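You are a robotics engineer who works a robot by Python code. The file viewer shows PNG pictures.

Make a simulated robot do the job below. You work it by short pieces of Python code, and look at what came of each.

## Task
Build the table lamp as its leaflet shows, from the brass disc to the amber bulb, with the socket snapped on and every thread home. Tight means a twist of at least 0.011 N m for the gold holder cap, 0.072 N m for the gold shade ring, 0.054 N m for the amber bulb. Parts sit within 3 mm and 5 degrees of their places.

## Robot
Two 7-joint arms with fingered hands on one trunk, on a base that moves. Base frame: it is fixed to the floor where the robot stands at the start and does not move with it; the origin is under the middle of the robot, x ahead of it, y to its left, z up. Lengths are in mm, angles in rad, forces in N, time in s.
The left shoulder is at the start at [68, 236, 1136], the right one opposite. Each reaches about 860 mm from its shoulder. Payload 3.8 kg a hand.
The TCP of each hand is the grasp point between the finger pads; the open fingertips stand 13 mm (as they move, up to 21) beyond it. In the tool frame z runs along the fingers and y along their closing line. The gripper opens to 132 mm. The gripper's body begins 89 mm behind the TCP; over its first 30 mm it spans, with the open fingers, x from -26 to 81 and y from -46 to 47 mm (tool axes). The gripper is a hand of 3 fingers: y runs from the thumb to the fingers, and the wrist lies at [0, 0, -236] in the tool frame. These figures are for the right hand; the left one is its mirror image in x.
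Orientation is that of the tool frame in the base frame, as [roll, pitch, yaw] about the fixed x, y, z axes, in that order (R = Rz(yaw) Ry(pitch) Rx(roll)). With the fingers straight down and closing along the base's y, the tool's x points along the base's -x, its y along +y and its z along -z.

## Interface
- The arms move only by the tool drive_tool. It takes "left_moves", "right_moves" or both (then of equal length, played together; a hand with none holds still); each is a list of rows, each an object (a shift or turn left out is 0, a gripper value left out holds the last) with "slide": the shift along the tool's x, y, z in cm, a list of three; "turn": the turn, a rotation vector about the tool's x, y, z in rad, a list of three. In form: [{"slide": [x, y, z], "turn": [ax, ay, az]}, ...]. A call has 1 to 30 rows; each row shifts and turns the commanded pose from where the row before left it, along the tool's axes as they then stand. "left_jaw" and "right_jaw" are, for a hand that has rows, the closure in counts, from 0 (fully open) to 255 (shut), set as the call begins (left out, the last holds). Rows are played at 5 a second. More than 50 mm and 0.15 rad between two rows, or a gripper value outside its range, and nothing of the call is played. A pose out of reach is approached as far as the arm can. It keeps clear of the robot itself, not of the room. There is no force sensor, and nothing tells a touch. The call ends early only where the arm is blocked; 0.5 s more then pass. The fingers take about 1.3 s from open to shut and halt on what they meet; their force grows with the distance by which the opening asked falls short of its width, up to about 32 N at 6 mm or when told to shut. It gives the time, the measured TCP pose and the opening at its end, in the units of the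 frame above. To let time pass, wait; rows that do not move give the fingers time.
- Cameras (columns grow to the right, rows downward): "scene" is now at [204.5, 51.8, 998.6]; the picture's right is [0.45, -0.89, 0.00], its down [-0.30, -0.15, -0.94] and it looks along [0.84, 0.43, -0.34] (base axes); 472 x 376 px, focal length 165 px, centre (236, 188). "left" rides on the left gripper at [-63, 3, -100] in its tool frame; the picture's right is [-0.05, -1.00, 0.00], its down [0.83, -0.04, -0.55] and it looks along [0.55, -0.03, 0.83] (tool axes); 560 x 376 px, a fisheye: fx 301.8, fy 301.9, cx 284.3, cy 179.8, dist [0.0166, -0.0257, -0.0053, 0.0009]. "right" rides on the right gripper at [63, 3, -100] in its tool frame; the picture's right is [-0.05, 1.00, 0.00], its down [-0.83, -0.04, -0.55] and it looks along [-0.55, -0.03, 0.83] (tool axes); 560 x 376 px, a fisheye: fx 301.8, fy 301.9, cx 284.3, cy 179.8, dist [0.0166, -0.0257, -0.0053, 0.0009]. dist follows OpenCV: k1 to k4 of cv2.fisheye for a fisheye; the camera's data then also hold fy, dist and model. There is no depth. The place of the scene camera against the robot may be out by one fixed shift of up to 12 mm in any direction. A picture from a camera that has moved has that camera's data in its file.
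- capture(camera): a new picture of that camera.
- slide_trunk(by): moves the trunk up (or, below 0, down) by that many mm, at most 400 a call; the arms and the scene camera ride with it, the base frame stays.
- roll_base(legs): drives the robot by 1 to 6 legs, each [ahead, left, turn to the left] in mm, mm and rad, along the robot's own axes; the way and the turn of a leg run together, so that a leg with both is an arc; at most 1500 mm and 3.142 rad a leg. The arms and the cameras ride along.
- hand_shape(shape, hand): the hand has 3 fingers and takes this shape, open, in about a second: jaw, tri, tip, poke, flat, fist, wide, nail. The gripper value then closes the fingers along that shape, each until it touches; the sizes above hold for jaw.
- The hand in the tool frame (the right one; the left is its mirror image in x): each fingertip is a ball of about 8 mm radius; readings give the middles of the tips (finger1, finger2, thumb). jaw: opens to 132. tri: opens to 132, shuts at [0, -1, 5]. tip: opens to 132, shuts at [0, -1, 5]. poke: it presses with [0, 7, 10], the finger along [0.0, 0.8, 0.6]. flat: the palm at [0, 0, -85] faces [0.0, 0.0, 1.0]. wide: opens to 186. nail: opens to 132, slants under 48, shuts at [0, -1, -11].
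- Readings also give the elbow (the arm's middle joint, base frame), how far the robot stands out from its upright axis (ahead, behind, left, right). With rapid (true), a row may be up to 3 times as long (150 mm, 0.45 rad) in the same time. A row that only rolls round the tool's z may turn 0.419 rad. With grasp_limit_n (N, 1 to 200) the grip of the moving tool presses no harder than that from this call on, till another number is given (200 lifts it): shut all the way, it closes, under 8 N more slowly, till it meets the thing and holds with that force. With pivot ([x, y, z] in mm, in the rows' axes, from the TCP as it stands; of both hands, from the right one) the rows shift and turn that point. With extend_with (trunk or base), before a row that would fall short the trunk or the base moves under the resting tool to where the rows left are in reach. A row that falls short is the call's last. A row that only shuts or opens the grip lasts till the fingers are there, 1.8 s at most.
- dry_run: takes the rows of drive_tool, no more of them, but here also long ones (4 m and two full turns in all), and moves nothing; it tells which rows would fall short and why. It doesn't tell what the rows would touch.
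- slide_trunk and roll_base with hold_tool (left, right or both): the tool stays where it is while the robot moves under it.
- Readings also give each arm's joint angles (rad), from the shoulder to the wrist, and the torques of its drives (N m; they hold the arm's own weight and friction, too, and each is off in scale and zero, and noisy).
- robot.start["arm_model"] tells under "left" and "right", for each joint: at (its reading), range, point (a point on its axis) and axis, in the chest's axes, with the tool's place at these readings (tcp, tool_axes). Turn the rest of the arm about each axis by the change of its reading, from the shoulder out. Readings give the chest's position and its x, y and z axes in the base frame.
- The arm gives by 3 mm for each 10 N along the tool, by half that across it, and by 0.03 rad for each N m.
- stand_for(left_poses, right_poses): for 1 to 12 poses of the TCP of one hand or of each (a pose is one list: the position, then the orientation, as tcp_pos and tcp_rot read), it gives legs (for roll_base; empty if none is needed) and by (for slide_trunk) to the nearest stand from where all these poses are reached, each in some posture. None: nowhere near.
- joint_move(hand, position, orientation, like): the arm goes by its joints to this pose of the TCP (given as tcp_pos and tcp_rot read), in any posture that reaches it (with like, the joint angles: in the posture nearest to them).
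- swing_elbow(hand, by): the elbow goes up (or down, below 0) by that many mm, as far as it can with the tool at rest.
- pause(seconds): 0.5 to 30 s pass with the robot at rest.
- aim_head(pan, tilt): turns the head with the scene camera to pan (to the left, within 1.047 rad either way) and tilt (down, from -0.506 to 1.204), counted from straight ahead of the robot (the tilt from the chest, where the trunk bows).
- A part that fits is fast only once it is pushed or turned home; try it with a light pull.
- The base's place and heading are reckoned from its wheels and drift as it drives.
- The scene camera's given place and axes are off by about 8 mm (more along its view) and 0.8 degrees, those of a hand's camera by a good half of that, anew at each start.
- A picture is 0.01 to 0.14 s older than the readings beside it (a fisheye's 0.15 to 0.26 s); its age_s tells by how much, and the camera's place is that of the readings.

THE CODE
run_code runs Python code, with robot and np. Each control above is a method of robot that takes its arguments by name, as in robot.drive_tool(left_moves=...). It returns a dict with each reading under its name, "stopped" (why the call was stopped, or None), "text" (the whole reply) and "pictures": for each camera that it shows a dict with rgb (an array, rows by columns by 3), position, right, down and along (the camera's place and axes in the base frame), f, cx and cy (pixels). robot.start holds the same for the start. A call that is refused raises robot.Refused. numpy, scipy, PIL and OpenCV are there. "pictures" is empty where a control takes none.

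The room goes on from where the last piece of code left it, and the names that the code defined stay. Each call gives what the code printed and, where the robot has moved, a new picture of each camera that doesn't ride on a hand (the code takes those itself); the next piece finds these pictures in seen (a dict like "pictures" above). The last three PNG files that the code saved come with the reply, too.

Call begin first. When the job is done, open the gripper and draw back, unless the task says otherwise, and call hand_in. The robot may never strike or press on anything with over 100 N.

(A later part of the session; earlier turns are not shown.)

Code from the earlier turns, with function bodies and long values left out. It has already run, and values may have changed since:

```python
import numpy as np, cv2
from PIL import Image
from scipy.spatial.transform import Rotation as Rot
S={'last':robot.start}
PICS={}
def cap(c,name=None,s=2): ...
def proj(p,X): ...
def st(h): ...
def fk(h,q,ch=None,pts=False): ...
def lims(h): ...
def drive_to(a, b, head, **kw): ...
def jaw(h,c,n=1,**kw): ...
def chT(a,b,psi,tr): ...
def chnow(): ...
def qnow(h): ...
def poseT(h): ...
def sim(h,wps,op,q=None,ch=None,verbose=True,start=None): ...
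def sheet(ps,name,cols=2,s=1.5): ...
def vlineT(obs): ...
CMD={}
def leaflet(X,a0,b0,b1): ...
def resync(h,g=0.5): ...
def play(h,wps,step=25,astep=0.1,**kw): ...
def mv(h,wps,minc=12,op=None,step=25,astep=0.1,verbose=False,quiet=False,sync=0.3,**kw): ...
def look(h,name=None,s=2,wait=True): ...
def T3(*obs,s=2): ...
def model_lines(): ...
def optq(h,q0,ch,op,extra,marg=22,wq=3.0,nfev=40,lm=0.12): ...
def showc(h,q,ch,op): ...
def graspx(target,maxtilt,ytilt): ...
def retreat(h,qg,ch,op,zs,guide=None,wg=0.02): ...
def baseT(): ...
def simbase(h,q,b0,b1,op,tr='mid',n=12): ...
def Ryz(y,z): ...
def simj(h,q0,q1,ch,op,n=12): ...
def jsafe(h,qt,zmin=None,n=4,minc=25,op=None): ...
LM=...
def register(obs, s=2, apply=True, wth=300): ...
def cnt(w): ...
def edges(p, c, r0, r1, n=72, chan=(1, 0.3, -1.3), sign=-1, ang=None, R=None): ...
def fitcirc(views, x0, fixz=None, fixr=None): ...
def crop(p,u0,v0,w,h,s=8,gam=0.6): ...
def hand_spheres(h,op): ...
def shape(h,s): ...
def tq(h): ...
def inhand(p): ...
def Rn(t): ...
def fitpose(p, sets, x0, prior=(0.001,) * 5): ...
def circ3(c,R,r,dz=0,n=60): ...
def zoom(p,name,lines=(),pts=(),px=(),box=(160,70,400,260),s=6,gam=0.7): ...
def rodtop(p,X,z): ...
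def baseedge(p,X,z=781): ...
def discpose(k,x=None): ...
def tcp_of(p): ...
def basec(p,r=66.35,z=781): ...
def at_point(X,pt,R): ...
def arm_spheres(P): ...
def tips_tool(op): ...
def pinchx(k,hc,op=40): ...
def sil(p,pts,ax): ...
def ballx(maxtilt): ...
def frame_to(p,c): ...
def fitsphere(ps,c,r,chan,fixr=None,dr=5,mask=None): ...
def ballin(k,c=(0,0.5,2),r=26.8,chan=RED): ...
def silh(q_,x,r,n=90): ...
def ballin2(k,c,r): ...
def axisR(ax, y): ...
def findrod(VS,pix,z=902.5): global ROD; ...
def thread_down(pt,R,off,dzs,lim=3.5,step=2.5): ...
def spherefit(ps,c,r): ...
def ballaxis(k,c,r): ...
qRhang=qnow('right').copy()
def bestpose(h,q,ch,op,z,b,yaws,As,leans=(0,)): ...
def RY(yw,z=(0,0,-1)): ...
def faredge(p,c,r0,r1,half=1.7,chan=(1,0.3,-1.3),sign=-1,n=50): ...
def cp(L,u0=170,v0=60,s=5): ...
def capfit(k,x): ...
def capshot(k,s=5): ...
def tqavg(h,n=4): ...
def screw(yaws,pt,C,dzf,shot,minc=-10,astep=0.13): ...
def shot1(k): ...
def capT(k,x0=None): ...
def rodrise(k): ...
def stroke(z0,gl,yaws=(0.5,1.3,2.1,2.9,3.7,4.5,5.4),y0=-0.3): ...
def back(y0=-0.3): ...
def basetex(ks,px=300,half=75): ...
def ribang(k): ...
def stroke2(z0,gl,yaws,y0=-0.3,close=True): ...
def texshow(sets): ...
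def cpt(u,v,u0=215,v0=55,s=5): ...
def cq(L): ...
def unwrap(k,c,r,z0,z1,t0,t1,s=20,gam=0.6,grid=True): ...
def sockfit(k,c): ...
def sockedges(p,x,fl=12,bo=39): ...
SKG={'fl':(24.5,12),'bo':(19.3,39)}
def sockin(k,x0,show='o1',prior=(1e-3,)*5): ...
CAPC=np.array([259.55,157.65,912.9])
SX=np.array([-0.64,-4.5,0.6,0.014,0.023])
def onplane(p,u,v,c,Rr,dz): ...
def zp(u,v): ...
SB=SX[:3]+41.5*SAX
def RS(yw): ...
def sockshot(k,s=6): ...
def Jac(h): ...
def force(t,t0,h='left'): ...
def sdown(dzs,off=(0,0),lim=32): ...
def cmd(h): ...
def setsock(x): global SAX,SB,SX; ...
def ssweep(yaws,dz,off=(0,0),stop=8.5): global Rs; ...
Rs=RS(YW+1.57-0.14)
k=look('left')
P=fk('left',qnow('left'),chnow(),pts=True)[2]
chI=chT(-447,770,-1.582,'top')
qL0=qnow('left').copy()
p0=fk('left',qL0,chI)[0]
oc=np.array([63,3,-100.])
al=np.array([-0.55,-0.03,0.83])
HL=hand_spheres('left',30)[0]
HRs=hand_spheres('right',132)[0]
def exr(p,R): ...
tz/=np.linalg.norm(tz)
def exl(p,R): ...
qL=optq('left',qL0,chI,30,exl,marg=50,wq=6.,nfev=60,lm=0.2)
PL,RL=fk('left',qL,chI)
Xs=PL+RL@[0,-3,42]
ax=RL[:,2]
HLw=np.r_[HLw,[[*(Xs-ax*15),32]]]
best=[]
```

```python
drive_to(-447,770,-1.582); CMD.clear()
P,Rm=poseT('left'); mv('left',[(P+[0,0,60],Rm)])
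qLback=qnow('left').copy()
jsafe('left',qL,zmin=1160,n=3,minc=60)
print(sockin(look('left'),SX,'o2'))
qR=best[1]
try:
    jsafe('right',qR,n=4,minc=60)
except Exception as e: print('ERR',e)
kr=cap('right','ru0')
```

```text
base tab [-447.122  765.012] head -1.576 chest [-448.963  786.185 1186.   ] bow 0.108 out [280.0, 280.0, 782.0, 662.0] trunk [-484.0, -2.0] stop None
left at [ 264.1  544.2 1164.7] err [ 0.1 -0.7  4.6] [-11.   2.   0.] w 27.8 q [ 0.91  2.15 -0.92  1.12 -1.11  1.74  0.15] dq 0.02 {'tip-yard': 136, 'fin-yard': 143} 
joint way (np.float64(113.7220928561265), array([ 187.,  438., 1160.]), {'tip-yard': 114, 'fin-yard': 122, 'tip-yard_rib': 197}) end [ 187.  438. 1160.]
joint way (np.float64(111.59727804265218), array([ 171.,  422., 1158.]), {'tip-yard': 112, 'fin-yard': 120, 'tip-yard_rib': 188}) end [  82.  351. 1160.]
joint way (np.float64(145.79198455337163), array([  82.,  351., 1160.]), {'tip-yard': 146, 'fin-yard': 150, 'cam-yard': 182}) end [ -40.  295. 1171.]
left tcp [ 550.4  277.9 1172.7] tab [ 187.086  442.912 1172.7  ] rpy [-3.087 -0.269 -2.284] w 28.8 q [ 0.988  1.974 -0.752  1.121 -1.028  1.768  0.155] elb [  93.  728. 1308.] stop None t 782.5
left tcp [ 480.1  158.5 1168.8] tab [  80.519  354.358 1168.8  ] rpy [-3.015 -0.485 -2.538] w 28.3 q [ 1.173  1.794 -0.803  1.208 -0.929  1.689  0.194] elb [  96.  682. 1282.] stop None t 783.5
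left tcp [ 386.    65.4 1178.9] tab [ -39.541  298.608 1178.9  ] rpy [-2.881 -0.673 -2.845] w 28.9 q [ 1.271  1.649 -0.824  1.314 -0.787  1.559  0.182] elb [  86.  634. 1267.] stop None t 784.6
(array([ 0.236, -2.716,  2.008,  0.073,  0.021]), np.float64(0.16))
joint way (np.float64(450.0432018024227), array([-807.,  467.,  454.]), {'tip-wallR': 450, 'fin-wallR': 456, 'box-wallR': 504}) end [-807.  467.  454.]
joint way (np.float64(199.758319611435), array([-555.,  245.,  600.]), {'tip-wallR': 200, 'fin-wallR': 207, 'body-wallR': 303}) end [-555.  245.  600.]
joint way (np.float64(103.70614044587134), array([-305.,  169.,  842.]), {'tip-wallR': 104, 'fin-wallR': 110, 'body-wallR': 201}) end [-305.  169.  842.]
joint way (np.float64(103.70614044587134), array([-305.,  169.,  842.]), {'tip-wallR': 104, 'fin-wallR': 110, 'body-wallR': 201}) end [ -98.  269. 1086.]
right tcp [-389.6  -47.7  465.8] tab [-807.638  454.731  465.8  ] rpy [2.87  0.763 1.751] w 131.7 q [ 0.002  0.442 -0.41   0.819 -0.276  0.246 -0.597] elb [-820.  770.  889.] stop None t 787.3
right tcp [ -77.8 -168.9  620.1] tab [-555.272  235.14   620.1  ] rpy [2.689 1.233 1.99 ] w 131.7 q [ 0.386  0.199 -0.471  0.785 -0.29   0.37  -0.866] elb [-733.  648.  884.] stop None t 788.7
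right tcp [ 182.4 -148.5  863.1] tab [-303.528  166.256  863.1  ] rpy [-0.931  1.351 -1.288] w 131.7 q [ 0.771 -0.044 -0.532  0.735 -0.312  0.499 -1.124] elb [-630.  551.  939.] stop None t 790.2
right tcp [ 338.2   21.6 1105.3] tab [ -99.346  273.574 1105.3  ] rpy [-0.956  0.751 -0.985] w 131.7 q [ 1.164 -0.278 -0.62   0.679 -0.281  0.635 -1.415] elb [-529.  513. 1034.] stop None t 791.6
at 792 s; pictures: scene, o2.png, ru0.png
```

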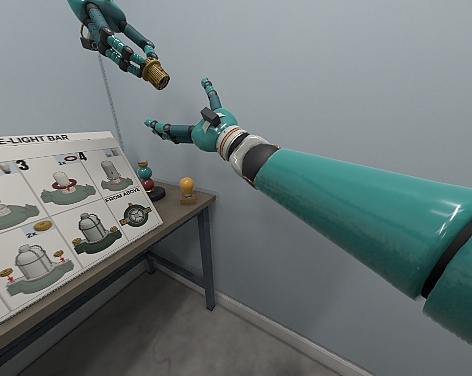

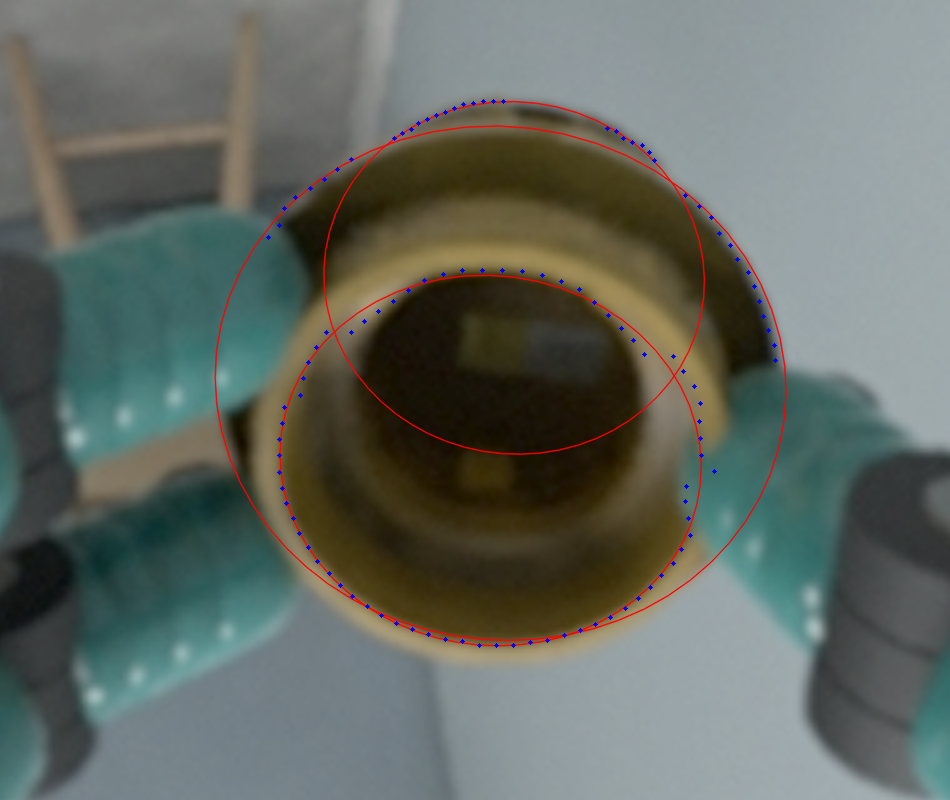

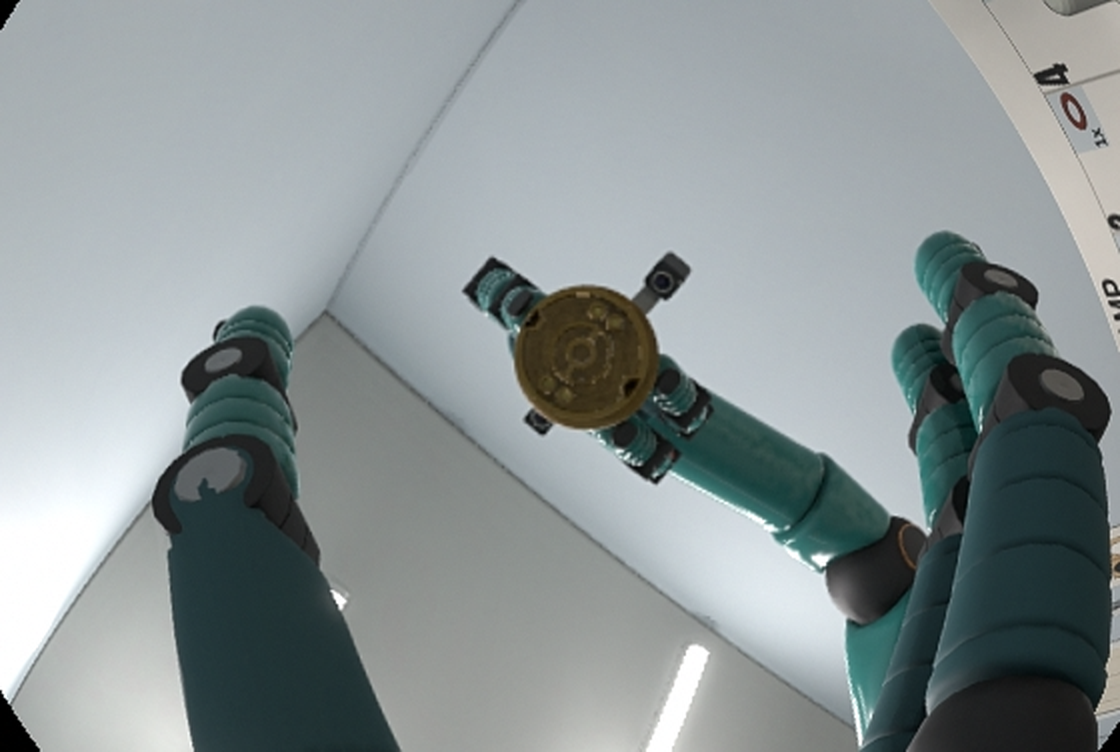

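```python
CMD.clear()
P,Rm=poseT('left'); mv('left',[(P+Rm@[0,0,55],Rm)],step=15)
kr=cap('right','ru1')
uv=proj(kr,poseT('left')[0]+poseT('left')[1]@[0,-5,42])[0]; print(uv)
Image.fromarray(crop(kr,int(uv[0])-75,int(uv[1])-75,150,150,8,0.5)).save('o1.png')
```

```text
left at [ -75.8  284.9 1145. ] err [-1.5 -0.8  9.2] [-11.   2.  -2.] w 29.0 q [ 1.2   1.61 -0.84  1.43 -0.8   1.41  0.22] dq 0.01 {'cam-yard': 184, 'upper-yard': 193} 
[391.156 562.509]
Traceback (most recent call last):
  File "code184", line 5, in <module>
    Image.fromarray(crop(kr,int(uv[0])-75,int(uv[1])-75,150,150,8,0.5)).save('o1.png')
                    ~~~~^^^^^^^^^^^^^^^^^^^^^^^^^^^^^^^^^^^^^^^^^^^^^^
  File "code64", line 6, in crop
    im=np.ascontiguousarray(p['rgb'][v0:v0+h,u0:u0+w]); im=cv2.resize(im,None,fx=s,fy=s,interpolation=cv2.INTER_CUBIC); return np.clip(255*(im/255.)**gam,0,255).astype(np.uint8)
                                                           ~~~~~~~~~~^^^^^^^^^^^^^^^^^^^^^^^^^^^^^^^^^^^^^^^^^^^^^^^^^
cv2.error: OpenCV(4.12.0) /io/opencv/modules/imgproc/src/resize.cpp:4208: error: (-215:Assertion failed) !ssize.empty() in function 'resize'
at 793 s; pictures: scene, ru1.png
```

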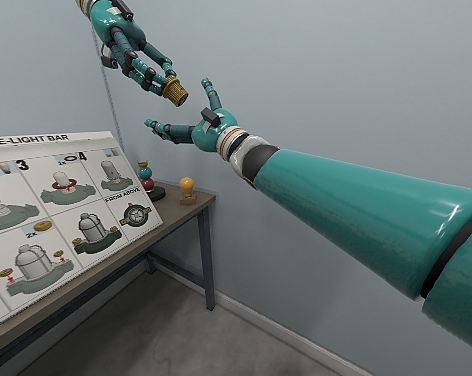

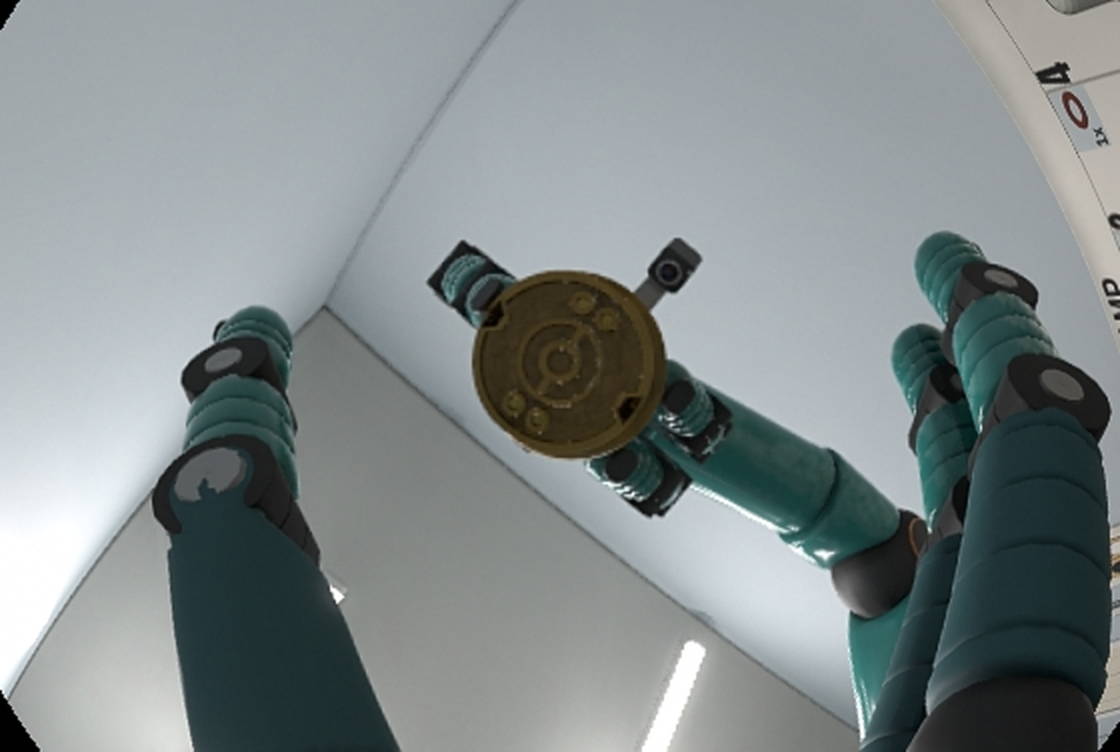

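```python
Image.fromarray(crop(kr,222,122,125,120,10,0.5)).save('o1.png')
P,Rm=cmd('left'); Xs=P+Rm@[0,-5,30]
R2=Rm@Rot.from_rotvec([0.55,0,0]).as_matrix()
mv('left',[(Xs-Rm@[0,-5,55],Rm),(Xs-Rm@[0,0,25]-R2@[0,-5,30],R2)],step=15,verbose=True)
kr2=cap('right','ru2')
```

```text
-> [ -59.  291. 1157.] err 0.0 q [ 1.22  1.62 -0.83  1.38 -0.8   1.47  0.2 ] lim 0.54 elb [  88.  634. 1258.] {'cam-yard': 182, 'upper-yard': 194, 'fore-yard': 202, 'cam-yard_rib': 229}
 -> [ -65.  304. 1149.] err 0.0 q [ 0.96  2.1  -0.96  2.   -0.49  0.48  0.01] lim 0.46 elb [  85.  762. 1327.] {'cam-yard': 172, 'cam-yard_rib': 209, 'body-yard': 234, 'ring-yard': 235}
left at [ -64.4  306.8 1155.7] err [1.  2.7 6.6] [-10.  -2.  -4.] w 29.0 q [ 0.97  2.12 -0.96  2.   -0.46  0.49 -0.02] dq 0.03 {'cam-yard': 176, 'cam-yard_rib': 215}
at 795 s; pictures: scene, o1.png, ru2.png
```

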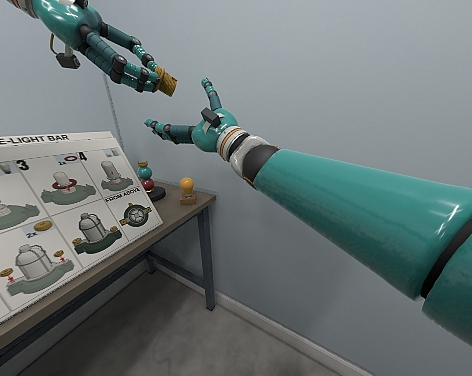

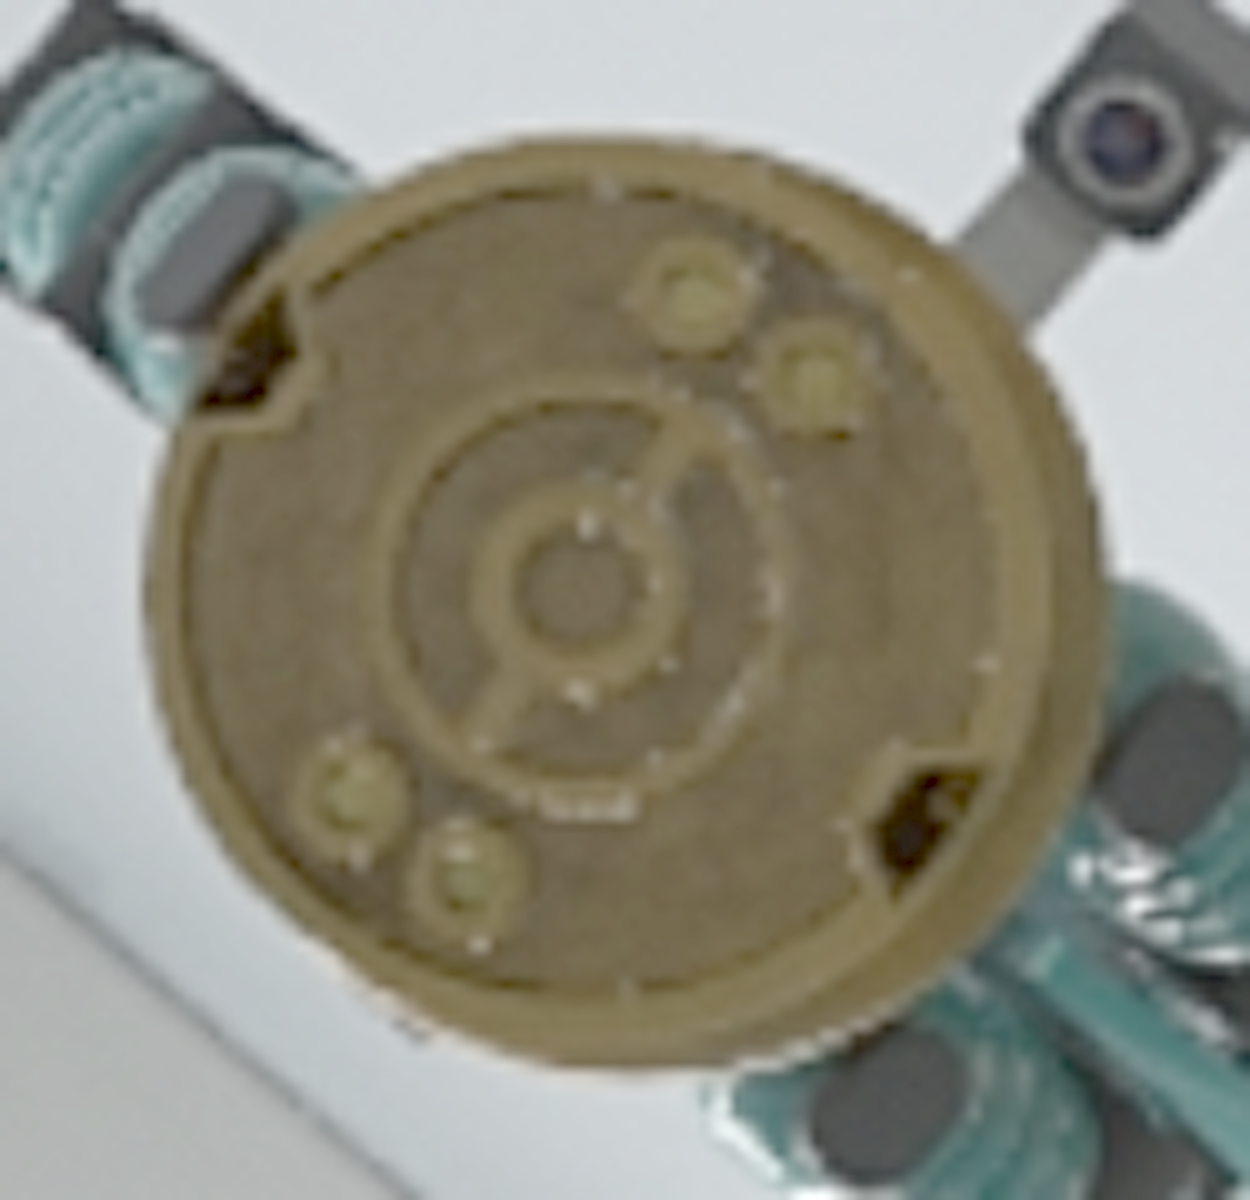

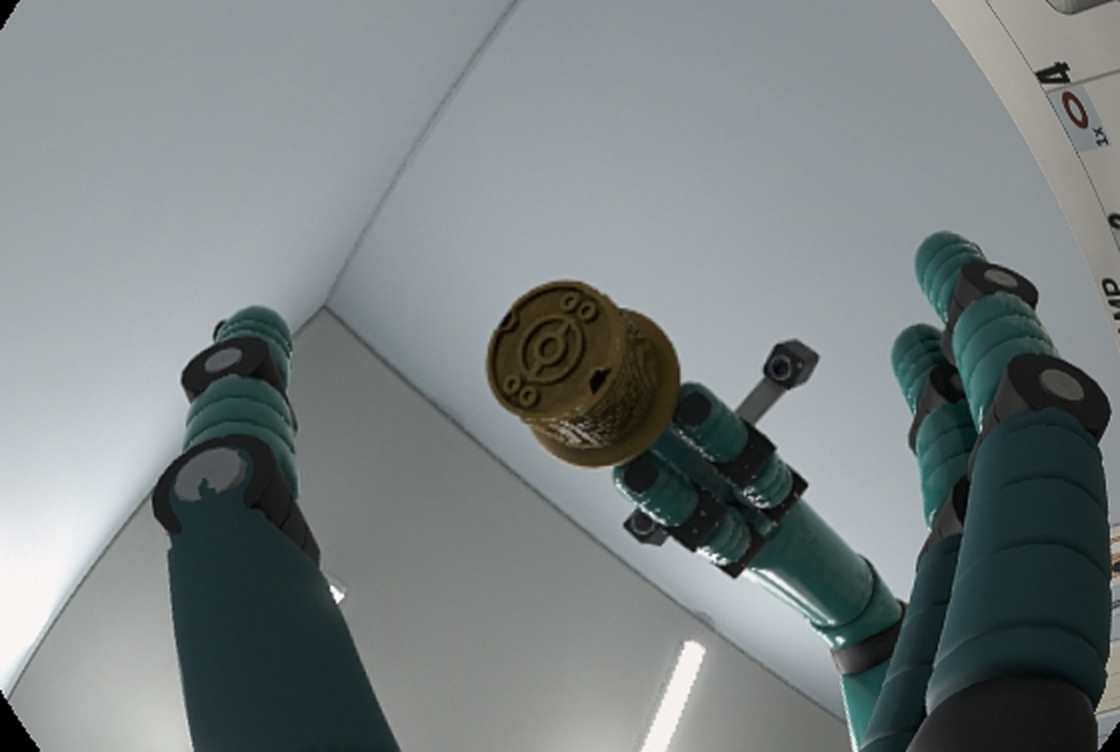

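```python
sheet([crop(kr2,235,130,120,110,8,0.5),crop(PICS['ru0'],245,130,100,92,9.6,0.5)[:880,:960]],'o1',2,1)
# underside picture ru1: pose of the left hand as the right camera sees it (lens, pads), then the slots in that frame
def cz(u,v): return np.array([222+(u+.5)/10-.5,122+(v+.5)/10-.5])
slots=[cz(255,365),cz(925,825)]; holes=[cz(693,295),cz(812,380),cz(350,793),cz(467,878)]
d=slots[1]-slots[0]; h=(holes[0]+holes[1]-holes[2]-holes[3])/2
print(np.degrees(np.arctan2(d[1],d[0])),np.degrees(np.arctan2(h[1],h[0])))
k=look('left'); p=inhand(k); x,e=sockin(k,SX,'o2'); print(x,e)
```

```text
34.47221388003644 -55.36471664500392
[-0.545 -2.819  1.35   0.075  0.036] 0.1
at 795 s; pictures: scene, o1.png, o2.png
```

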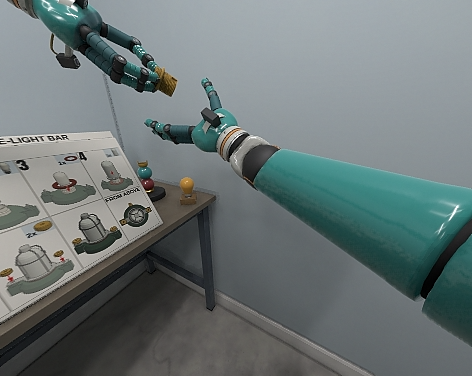

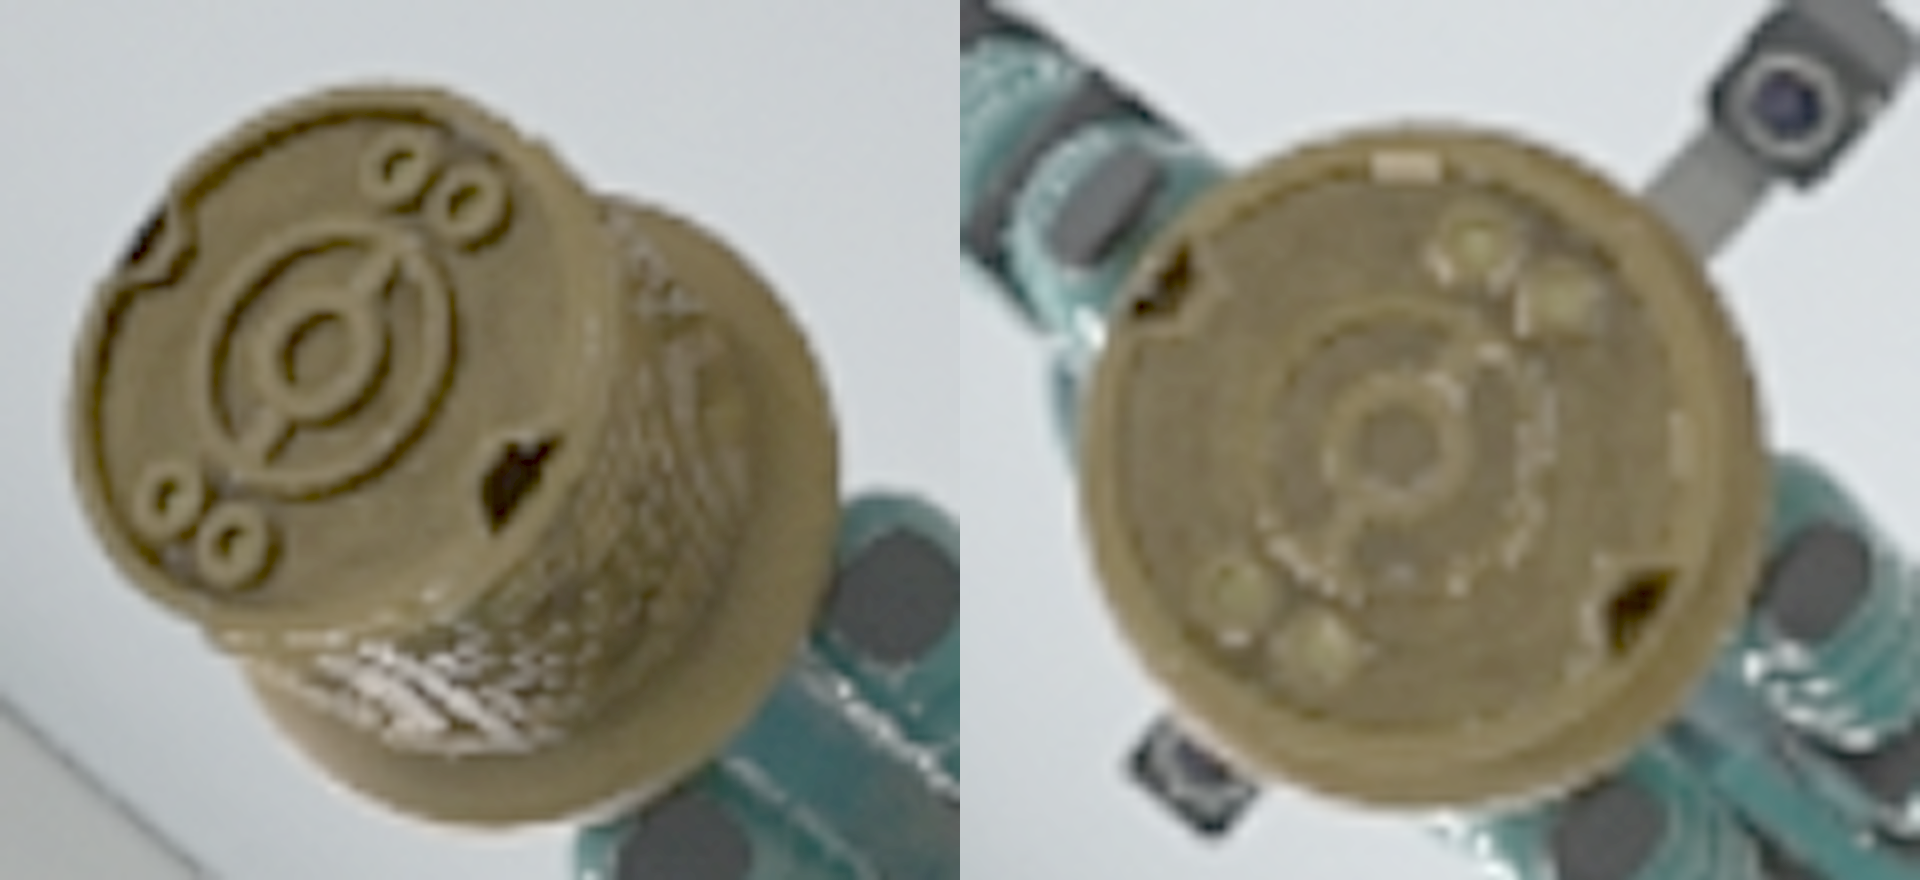

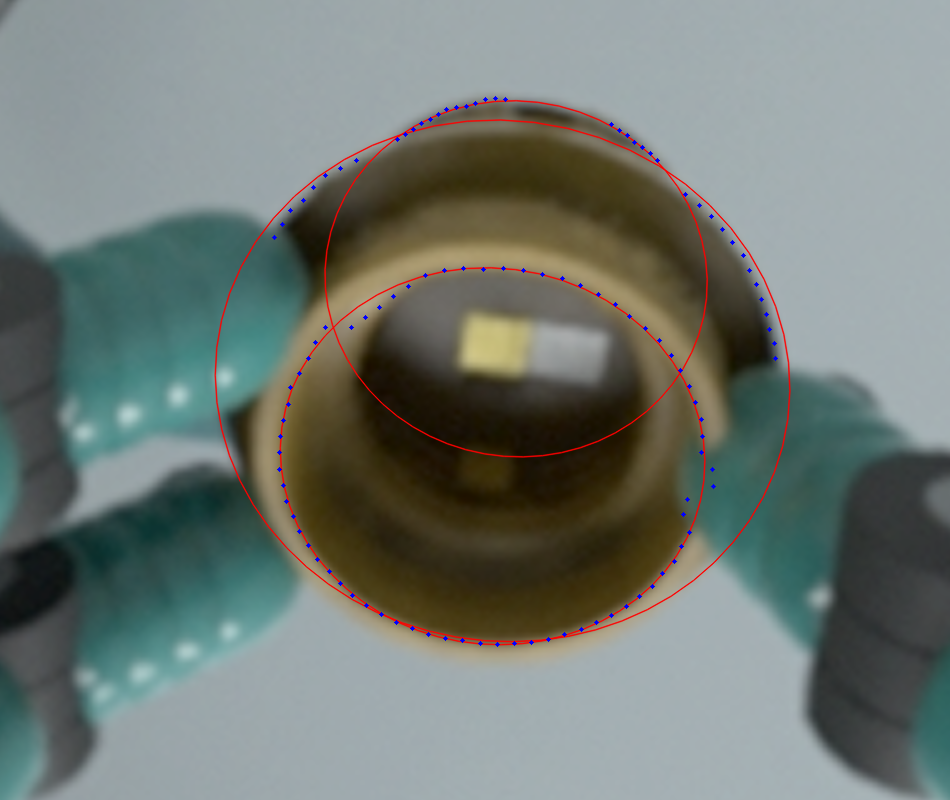

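```python
P,Rm=cmd('left'); mv('left',[(P+[20,10,25],Rm)],step=15)
jsafe('right',qRhang,n=4,minc=60)
jsafe('left',qLback,zmin=1160,n=3,minc=60)
drive_to(-405,718,-1.6); CMD.clear(); st('left')
mv('left',[(np.array([318,500,1100.]),RY(1.45))],astep=0.14,sync=0.6)
mv('left',[(np.array([318,500,1060.]),RY(1.45))],astep=0.14,sync=0.6)
k=look('left','m6'); print(sockin(k,[-0.5,-2.8,1.3,0.075,0.036],'o2'))
```

```text
left at [ -42.5  317.1 1180.3] err [2.7 2.2 4.2] [-6. -1. -3.] w 29.0 q [ 1.02  2.17 -0.99  1.95 -0.38  0.59 -0.08] dq 0.02 {'cam-yard': 182, 'cam-yard_rib': 231} 
joint way (np.float64(101.9555114818213), array([-305.,  167.,  858.]), {'tip-wallR': 102, 'fin-wallR': 108, 'body-wallR': 199}) end [-305.  167.  858.]
joint way (np.float64(101.9555114818213), array([-305.,  167.,  858.]), {'tip-wallR': 102, 'fin-wallR': 108, 'body-wallR': 199}) end [-557.  239.  611.]
joint way (np.float64(193.5221876692487), array([-557.,  239.,  611.]), {'tip-wallR': 194, 'fin-wallR': 201, 'body-wallR': 298}) end [-809.  462.  459.]
joint way (np.float64(444.7649748084658), array([-809.,  462.,  459.]), {'tip-wallR': 445, 'fin-wallR': 451, 'box-wallR': 499}) end [-1025.   751.   456.]
right tcp [ 181.7 -152.8  878.1] tab [-305.642  162.447  878.1  ] rpy [-0.955  1.325 -1.312] w 131.7 q [ 0.782 -0.009 -0.592  0.789 -0.215  0.461 -1.176] elb [-640.  545.  943.] stop None t 798.5
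right tcp [ -79.  -170.1  620.1] tab [-556.808  234.417  620.1  ] rpy [2.718 1.242 2.014] w 131.7 q [ 0.387  0.209 -0.49   0.784 -0.236  0.37  -0.909] elb [-735.  646.  886.] stop None t 800.0
right tcp [-391.3  -47.8  465.8] tab [-809.271  455.213  465.8  ] rpy [2.89  0.768 1.768] w 131.7 q [ 0.003  0.454 -0.447  0.822 -0.145  0.237 -0.709] elb [-820.  773.  888.] stop None t 801.4
right tcp [-689.6  143.7  460.1] tab [-1025.136   736.384   460.1  ] rpy [-3.097  0.435  1.561] w 131.7 q [-0.374  0.693 -0.387  0.853 -0.042  0.117 -0.52 ] elb [-883.  890.  950.] stop None t 803.6
joint way (np.float64(150.85498951965127), array([  66.,  351., 1160.]), {'tip-yard': 151, 'fin-yard': 153, 'cam-yard': 170}) end [  66.  351. 1160.]
joint way (np.float64(107.55219263342264), array([ 164.,  412., 1159.]), {'tip-yard': 108, 'fin-yard': 114, 'tip-yard_rib': 186}) end [ 182.  428. 1160.]
joint way (np.float64(108.94659621764222), array([ 182.,  428., 1160.]), {'tip-yard': 109, 'fin-yard': 116, 'tip-yard_rib': 196}) end [ 266.  546. 1166.]
left tcp [ 467.9  153.9 1166.7] tab [  67.482  354.16  1166.7  ] rpy [-2.576 -0.47  -2.668] w 28.6 q [ 0.948  2.189 -0.935  1.67  -0.581  0.97  -0.037] elb [  74.  782. 1344.] stop None t 804.8
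left tcp [ 550.   265.  1166.4] tab [ 182.343  430.909 1166.4  ] rpy [-2.864 -0.256 -2.383] w 28.3 q [ 0.92   2.178 -0.901  1.377 -0.838  1.377  0.058] elb [  78.  779. 1343.] stop None t 806.1
left tcp [ 589.2  404.1 1169.6] tab [ 266.315  548.528 1169.6  ] rpy [-3.128 -0.021 -2.043] w 28.3 q [ 0.862  2.175 -0.911  1.115 -1.061  1.716  0.129] elb [  76.  777. 1347.] stop None t 807.2
base tab [-406.537  719.486] head -1.6 chest [-406.568  740.964 1185.1  ] bow 0.107 out [280.0, 280.0, 783.0, 662.0] trunk [-484.0, -3.0] stop None
left tcp [ 644.4  356.3 1169.9] tab [ 302.076  484.864 1169.9  ] rpy [-3.129 -0.017 -2.067] w 28.3 q [ 0.859  2.173 -0.904  1.115 -1.066  1.721  0.127] elb [ 116.  716. 1344.] stop None t 808.8
left at [ 318.8  502.2 1102.2] err [0.8 2.2 2.2] [-12.  -5.   1.] w 28.6 q [ 0.73  2.23 -1.11  1.22 -0.89  1.44  1.01] dq 0.03 {'tip-yard': 121, 'fin-yard': 121} 
left at [ 319.   499.8 1056.9] err [ 1.  -0.2 -3.1] [-3.  0. -0.] w 28.4 q [ 0.71  2.19 -1.19  1.27 -0.87  1.33  1.01] dq 0.01 {'fin-yard': 96, 'tip-yard': 103} 
(array([-0.287, -2.612,  1.439,  0.088,  0.001]), np.float64(0.14))
at 813 s; pictures: scene, m6.png, o2.png
```

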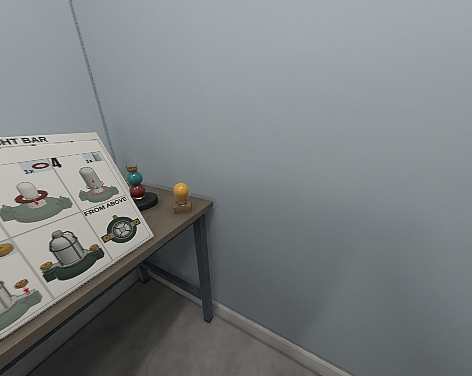

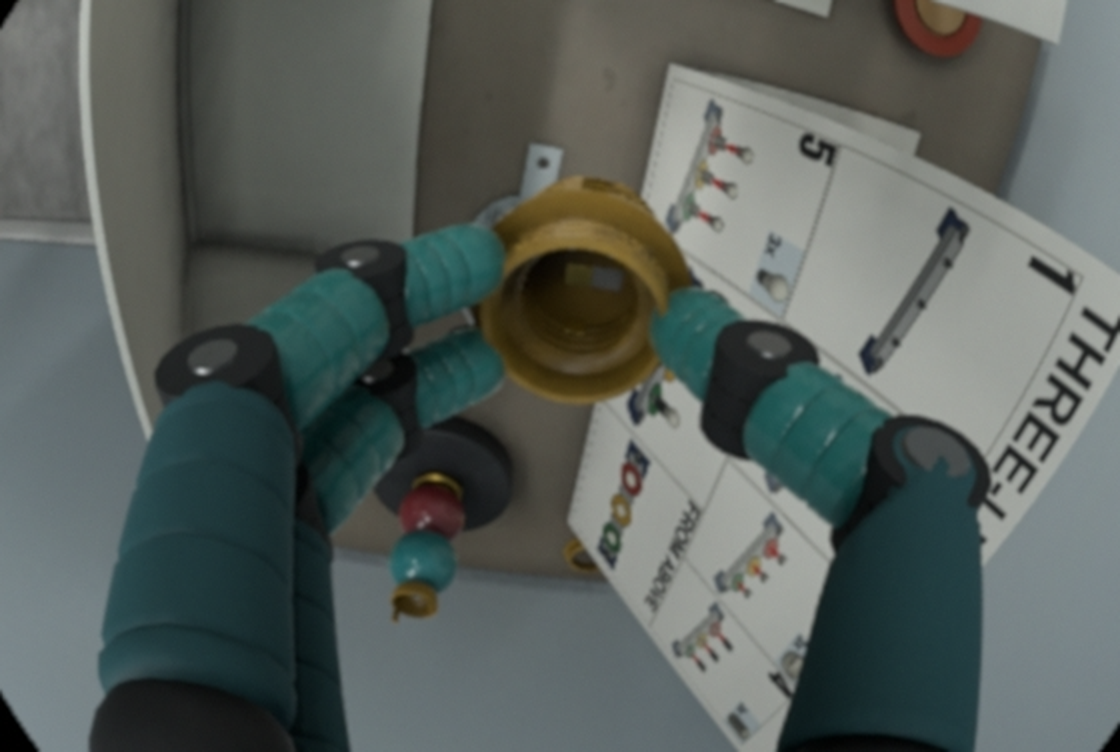

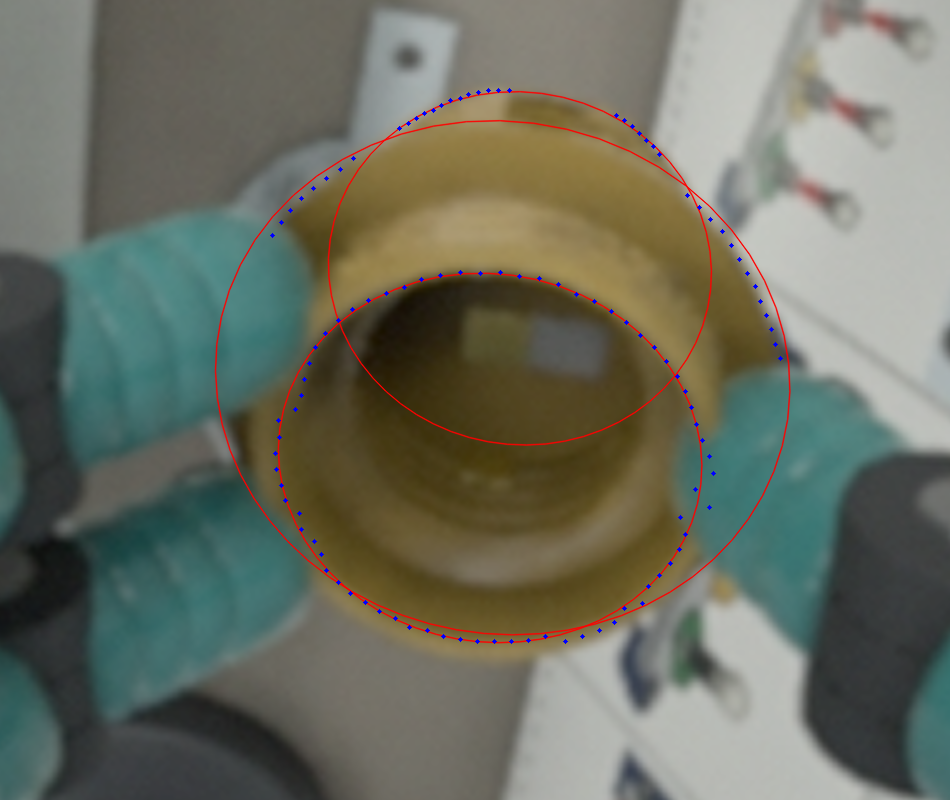

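```python
LM['BL']=(384.2,528.5,762)
register([(k,'BL',671,64),(k,'BR',570,523)])
setsock([-0.3,-2.6,1.4,0.088,0.005]); Rs=RS(1.45); C0=np.array([316,502,760.])
mv('left',[(at_point(C0+[0,0,120],SB,Rs),Rs),(at_point(C0+[0,0,14],SB,Rs),Rs)],verbose=True,sync=0.5)
TQ0=tq('left')
for dz in [6,2,-1,-3]:
    mv('left',[(at_point(C0+[0,0,dz],SB,Rs),Rs)],step=4,sync=0,quiet=True); P,Rm=poseT('left'); F=force(tq('left'),TQ0); print(dz,(P+Rm@SB-C0).round(1),F[:3].round(1))
    if F[2]<-3.5: break
k=look('left','m7')
```

```text
shift [1.785 4.96  0.014] res px [-0.1  0.4  0.  -1.2  0.3]
 -> [314. 501. 924.] err 0.0 q [ 0.66  2.02 -1.42  1.27 -0.72  1.08  0.92] lim 0.55 elb [ 143.  685. 1298.] {'fin-cage': 52, 'tip-cage': 53, 'fin-tab': 77, 'tip-tab': 85}
 -> [314. 501. 818.] err 0.0 q [ 0.59  1.81 -1.5   1.17 -0.65  0.9   0.86] lim 0.75 elb [ 156.  655. 1238.] {'box-cage': 28, 'body-cage': 44, 'cam-tab': 48, 'fin-cage': 49}
left at [312.8 506.2 820.3] err [-0.8  4.8  2.3] [-1.  2.  0.] w 29.1 q [ 0.53  1.82 -1.45  1.18 -0.64  0.89  0.85] dq 0.05 {'box-cage': 32, 'cam-tab': 47} 
6 [-0.7  1.2  7.6] [0.6 0.2 0.3]
2 [-2.   0.9  1.6] [ 0.9 -0.  -0.4]
-1 [-2.1  0.7  1.2] [ 0.5  0.6 -1.7]
-3 [-2.   0.6  1.1] [ 1.3 -0.1 -3.7]
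at 819 s; pictures: scene, m7.png
```

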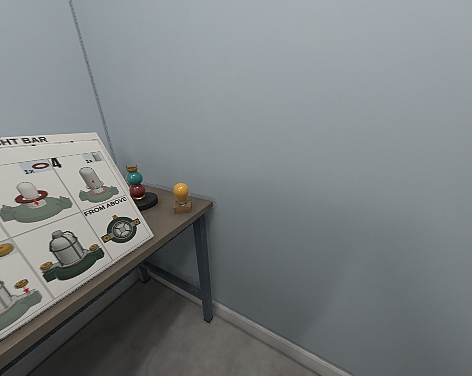

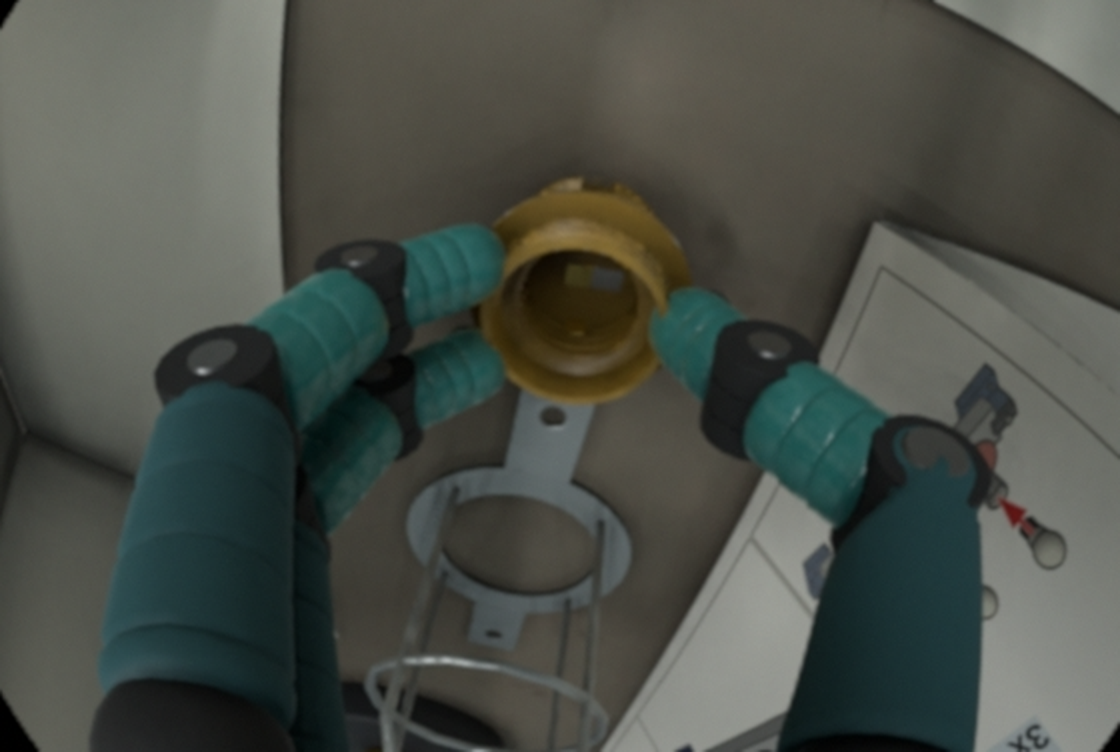

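```python
jaw('left',125,grasp_limit_n=200); print(S['last']['left_grip_width'])
R=RY(1.45+0.075); P=np.array([314.,502.6,812])
mv('left',[(P,R)],step=5,sync=0.6)
k=look('left'); x,e,e1=sockfit(k,[314,502.6,802.4]); print(x,e)
mv('left',[(np.r_[x[:2],800.],R)],step=5,sync=0.5)
k=look('left'); x2,e,e1=sockfit(k,x[:3]); print(x2,e); C1=(x[:3]+x2[:3])/2
Pp,Rp=tcp_of(k); x0=np.r_[Rp.T@(x2[:3]-Pp),0,0]; print(sockin(k,x0,'o2'))
mv('left',[(at_point([C1[0],C1[1],778],np.array([0,-0.5,0]),R),R)],step=6,sync=0.3,verbose=True)
KPRE2=look('left','m8')
```

```text
68.9
left at [311.4 504.7 812.4] err [-2.6  2.1  0.4] [-4.  1.  2.] w 68.2 q [ 0.54  1.84 -1.46  1.29 -0.79  0.76  0.92] dq 0.01 {'box-cage': 28, 'tip-three': 40} 
[311.418 502.11  802.365   0.     -0.   ] 0.29
left at [310.  501.3 799.8] err [-1.4 -0.8 -0.2] [-4.  3.  2.] w 68.2 q [ 0.54  1.82 -1.46  1.28 -0.79  0.75  0.93] dq 0.01 {'box-cage': 25, 'tip-three': 37} 
[310.291 501.245 801.961   0.     -0.   ] 0.05
(array([-0.203, -0.389, -1.765, -0.005, -0.013]), np.float64(0.1))
 -> [310. 502. 778.] err 0.0 q [ 0.52  1.77 -1.47  1.24 -0.79  0.73  0.92] lim 0.8 elb [ 158.  652. 1223.] {'box-cage': 26, 'fin-three': 27, 'tip-three': 27, 'fin-table': 30}
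left at [310.1 502.8 779. ] err [-0.2  1.1  1. ] [ 2. -3.  5.] w 68.2 q [ 0.53  1.79 -1.47  1.27 -0.78  0.71  0.92] dq 0.02 {'box-cage': 26, 'fin-three': 28}
at 827 s; pictures: scene, o2.png, m8.png
```

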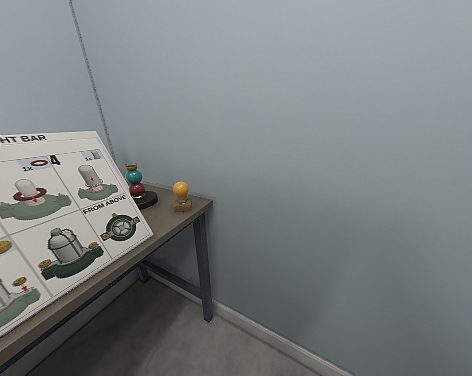

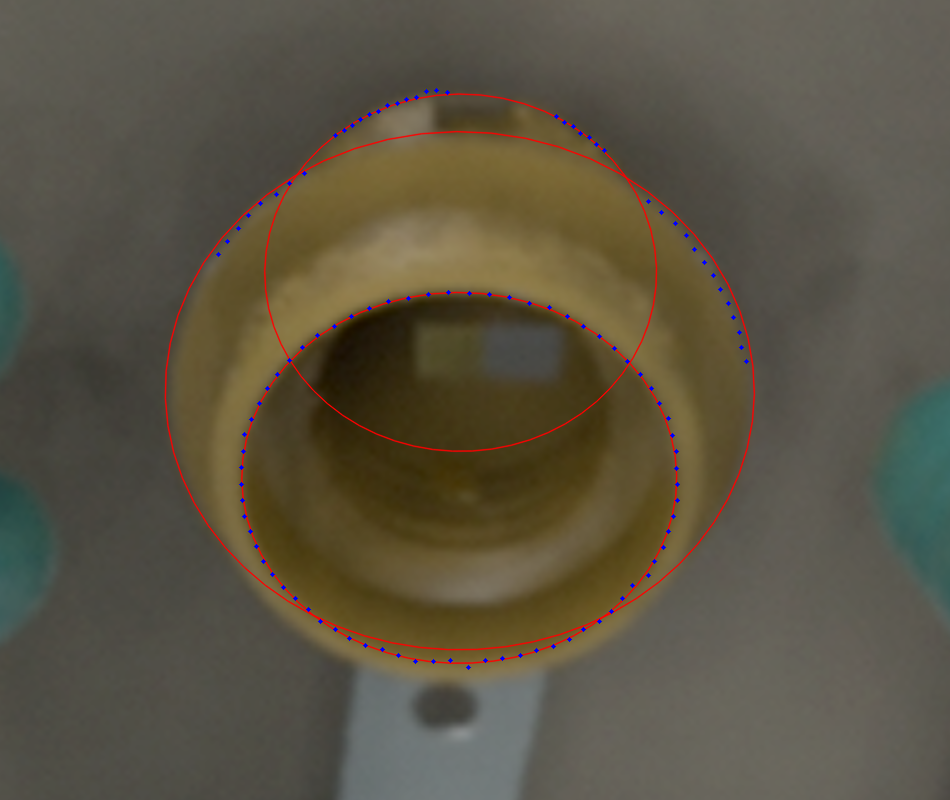

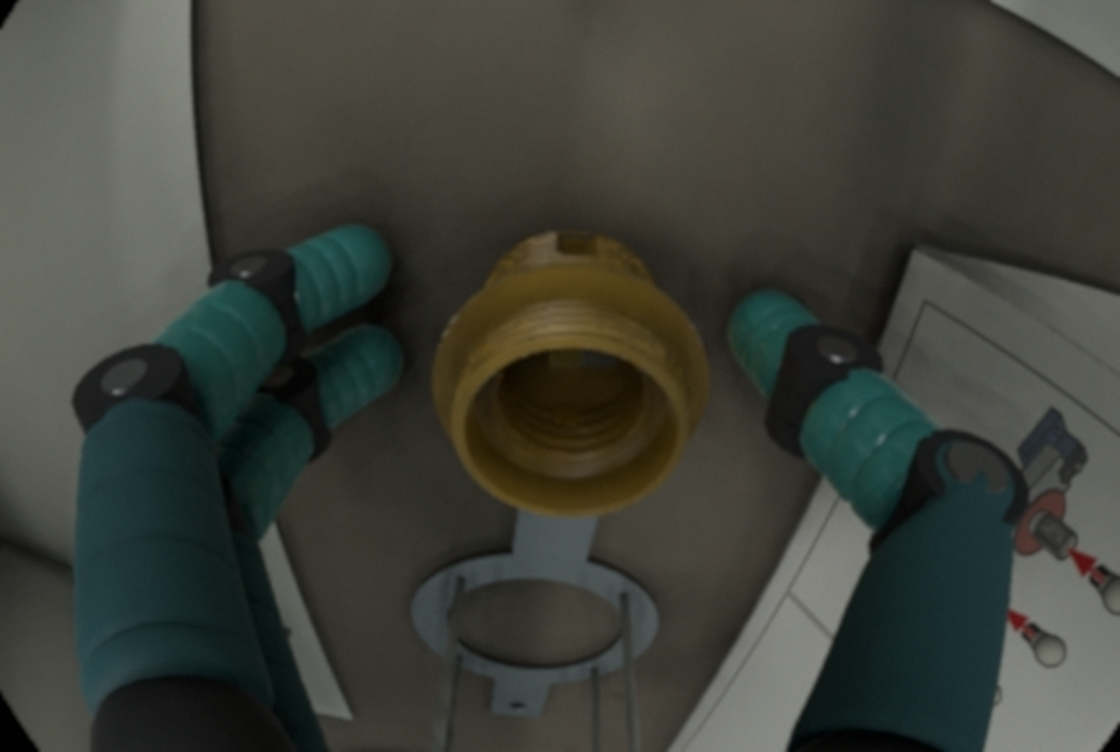

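```python
mv('left',[(at_point([C1[0],C1[1],777],np.array([0,-0.5,0]),R),R)],step=6,sync=0.3)
KPRE2=look('left')
jaw('left',255,n=4,grasp_limit_n=7); print(S['last']['left_grip_width'],tq('left')); k1=look('left')
jaw('left',255,n=2,grasp_limit_n=18); print(S['last']['left_grip_width'],tq('left'))
P=cmd('left')[0]; mv('left',[(P+[0,0,8],R),(P+[0,0,45],R)],step=8)
k2=look('left','m9')
def sockedges(p,x):
    Rr=Rn(x[3:5])
    e1=edges(p,x[:3],15.4,17.6,n=72,chan=(1,1,1),sign=1,R=Rr)
    e2=edges(p,x[:3]+12*Rr[:,2],23,26,n=40,R=Rr,ang=(np.radians(110),np.radians(255))); a=np.degrees(e2[:,3]); e2=e2[(a<143)|(a>217)]
    e3=edges(p,x[:3]+39*Rr[:,2],17.8,21,n=40,R=Rr,ang=(np.radians(125),np.radians(235))); a=np.degrees(e3[:,3]); e3=e3[(a<168)|(a>195)]
    return e1,e2,e3
def sockin(k,x0,show='o1',prior=(1e-3,)*5):
    p=inhand(k); x=np.array(x0,float)
    for it in range(4):
        e1,e2,e3=sockedges(p,x); x,e=fitpose(p,[(e1,16.55,0),(e2,*SKG['fl']),(e3,*SKG['bo'])],x,prior=prior)
    Rr=Rn(x[3:5]); zoom(p,show,lines=[circ3(x[:3],Rr,16.55),circ3(x[:3],Rr,*SKG['fl']),circ3(x[:3],Rr,*SKG['bo'])],px=np.r_[e1[:,:2],e2[:,:2],e3[:,:2]],box=(190,90,380,280),s=5)
    return x,e
Pp,Rp=tcp_of(KPRE2); x0=np.r_[Rp.T@(np.r_[C1[:2],802.2]-Pp),0,0]; print(x0,(Rp.T@[0,0,-1.]).round(3))
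print(sockin(KPRE2,x0)); i1=np.array(Image.open('o1.png'))
x,e=sockin(k2,x0); print(x,e); sheet([i1,np.array(Image.open('o1.png'))],'o1',2,1)
```

```text
left at [309.7 504.5 774.8] err [-0.6  2.9 -2.2] [15. -2. -2.] w 68.2 q [ 0.53  1.78 -1.47  1.25 -0.79  0.72  0.92] dq 0.02 {'fin-table': 26, 'fin-three': 26} 
30.6 [ 3.9  13.89  1.72 -2.45 -0.18 -0.2   0.01]
29.9 [ 3.19 14.31  2.22 -2.84 -0.2  -0.07 -0.08]
left at [310.9 501.1 824. ] err [ 0.7 -1.4  2.7] [16. -1. -3.] w 29.9 q [ 0.56  1.88 -1.43  1.32 -0.82  0.8   0.95] dq 0.03 {'box-cage': 23, 'body-cage': 44} 
[  3.973  -0.829 -27.305   0.      0.   ] [ 0.012 -0.001  1.   ]
(array([  3.161,  -1.286, -28.8  ,  -0.001,   0.004]), np.float64(0.1))
[  1.116   1.045 -29.726   0.011   0.022] 0.44
at 834 s; pictures: scene, m9.png, o1.png
```

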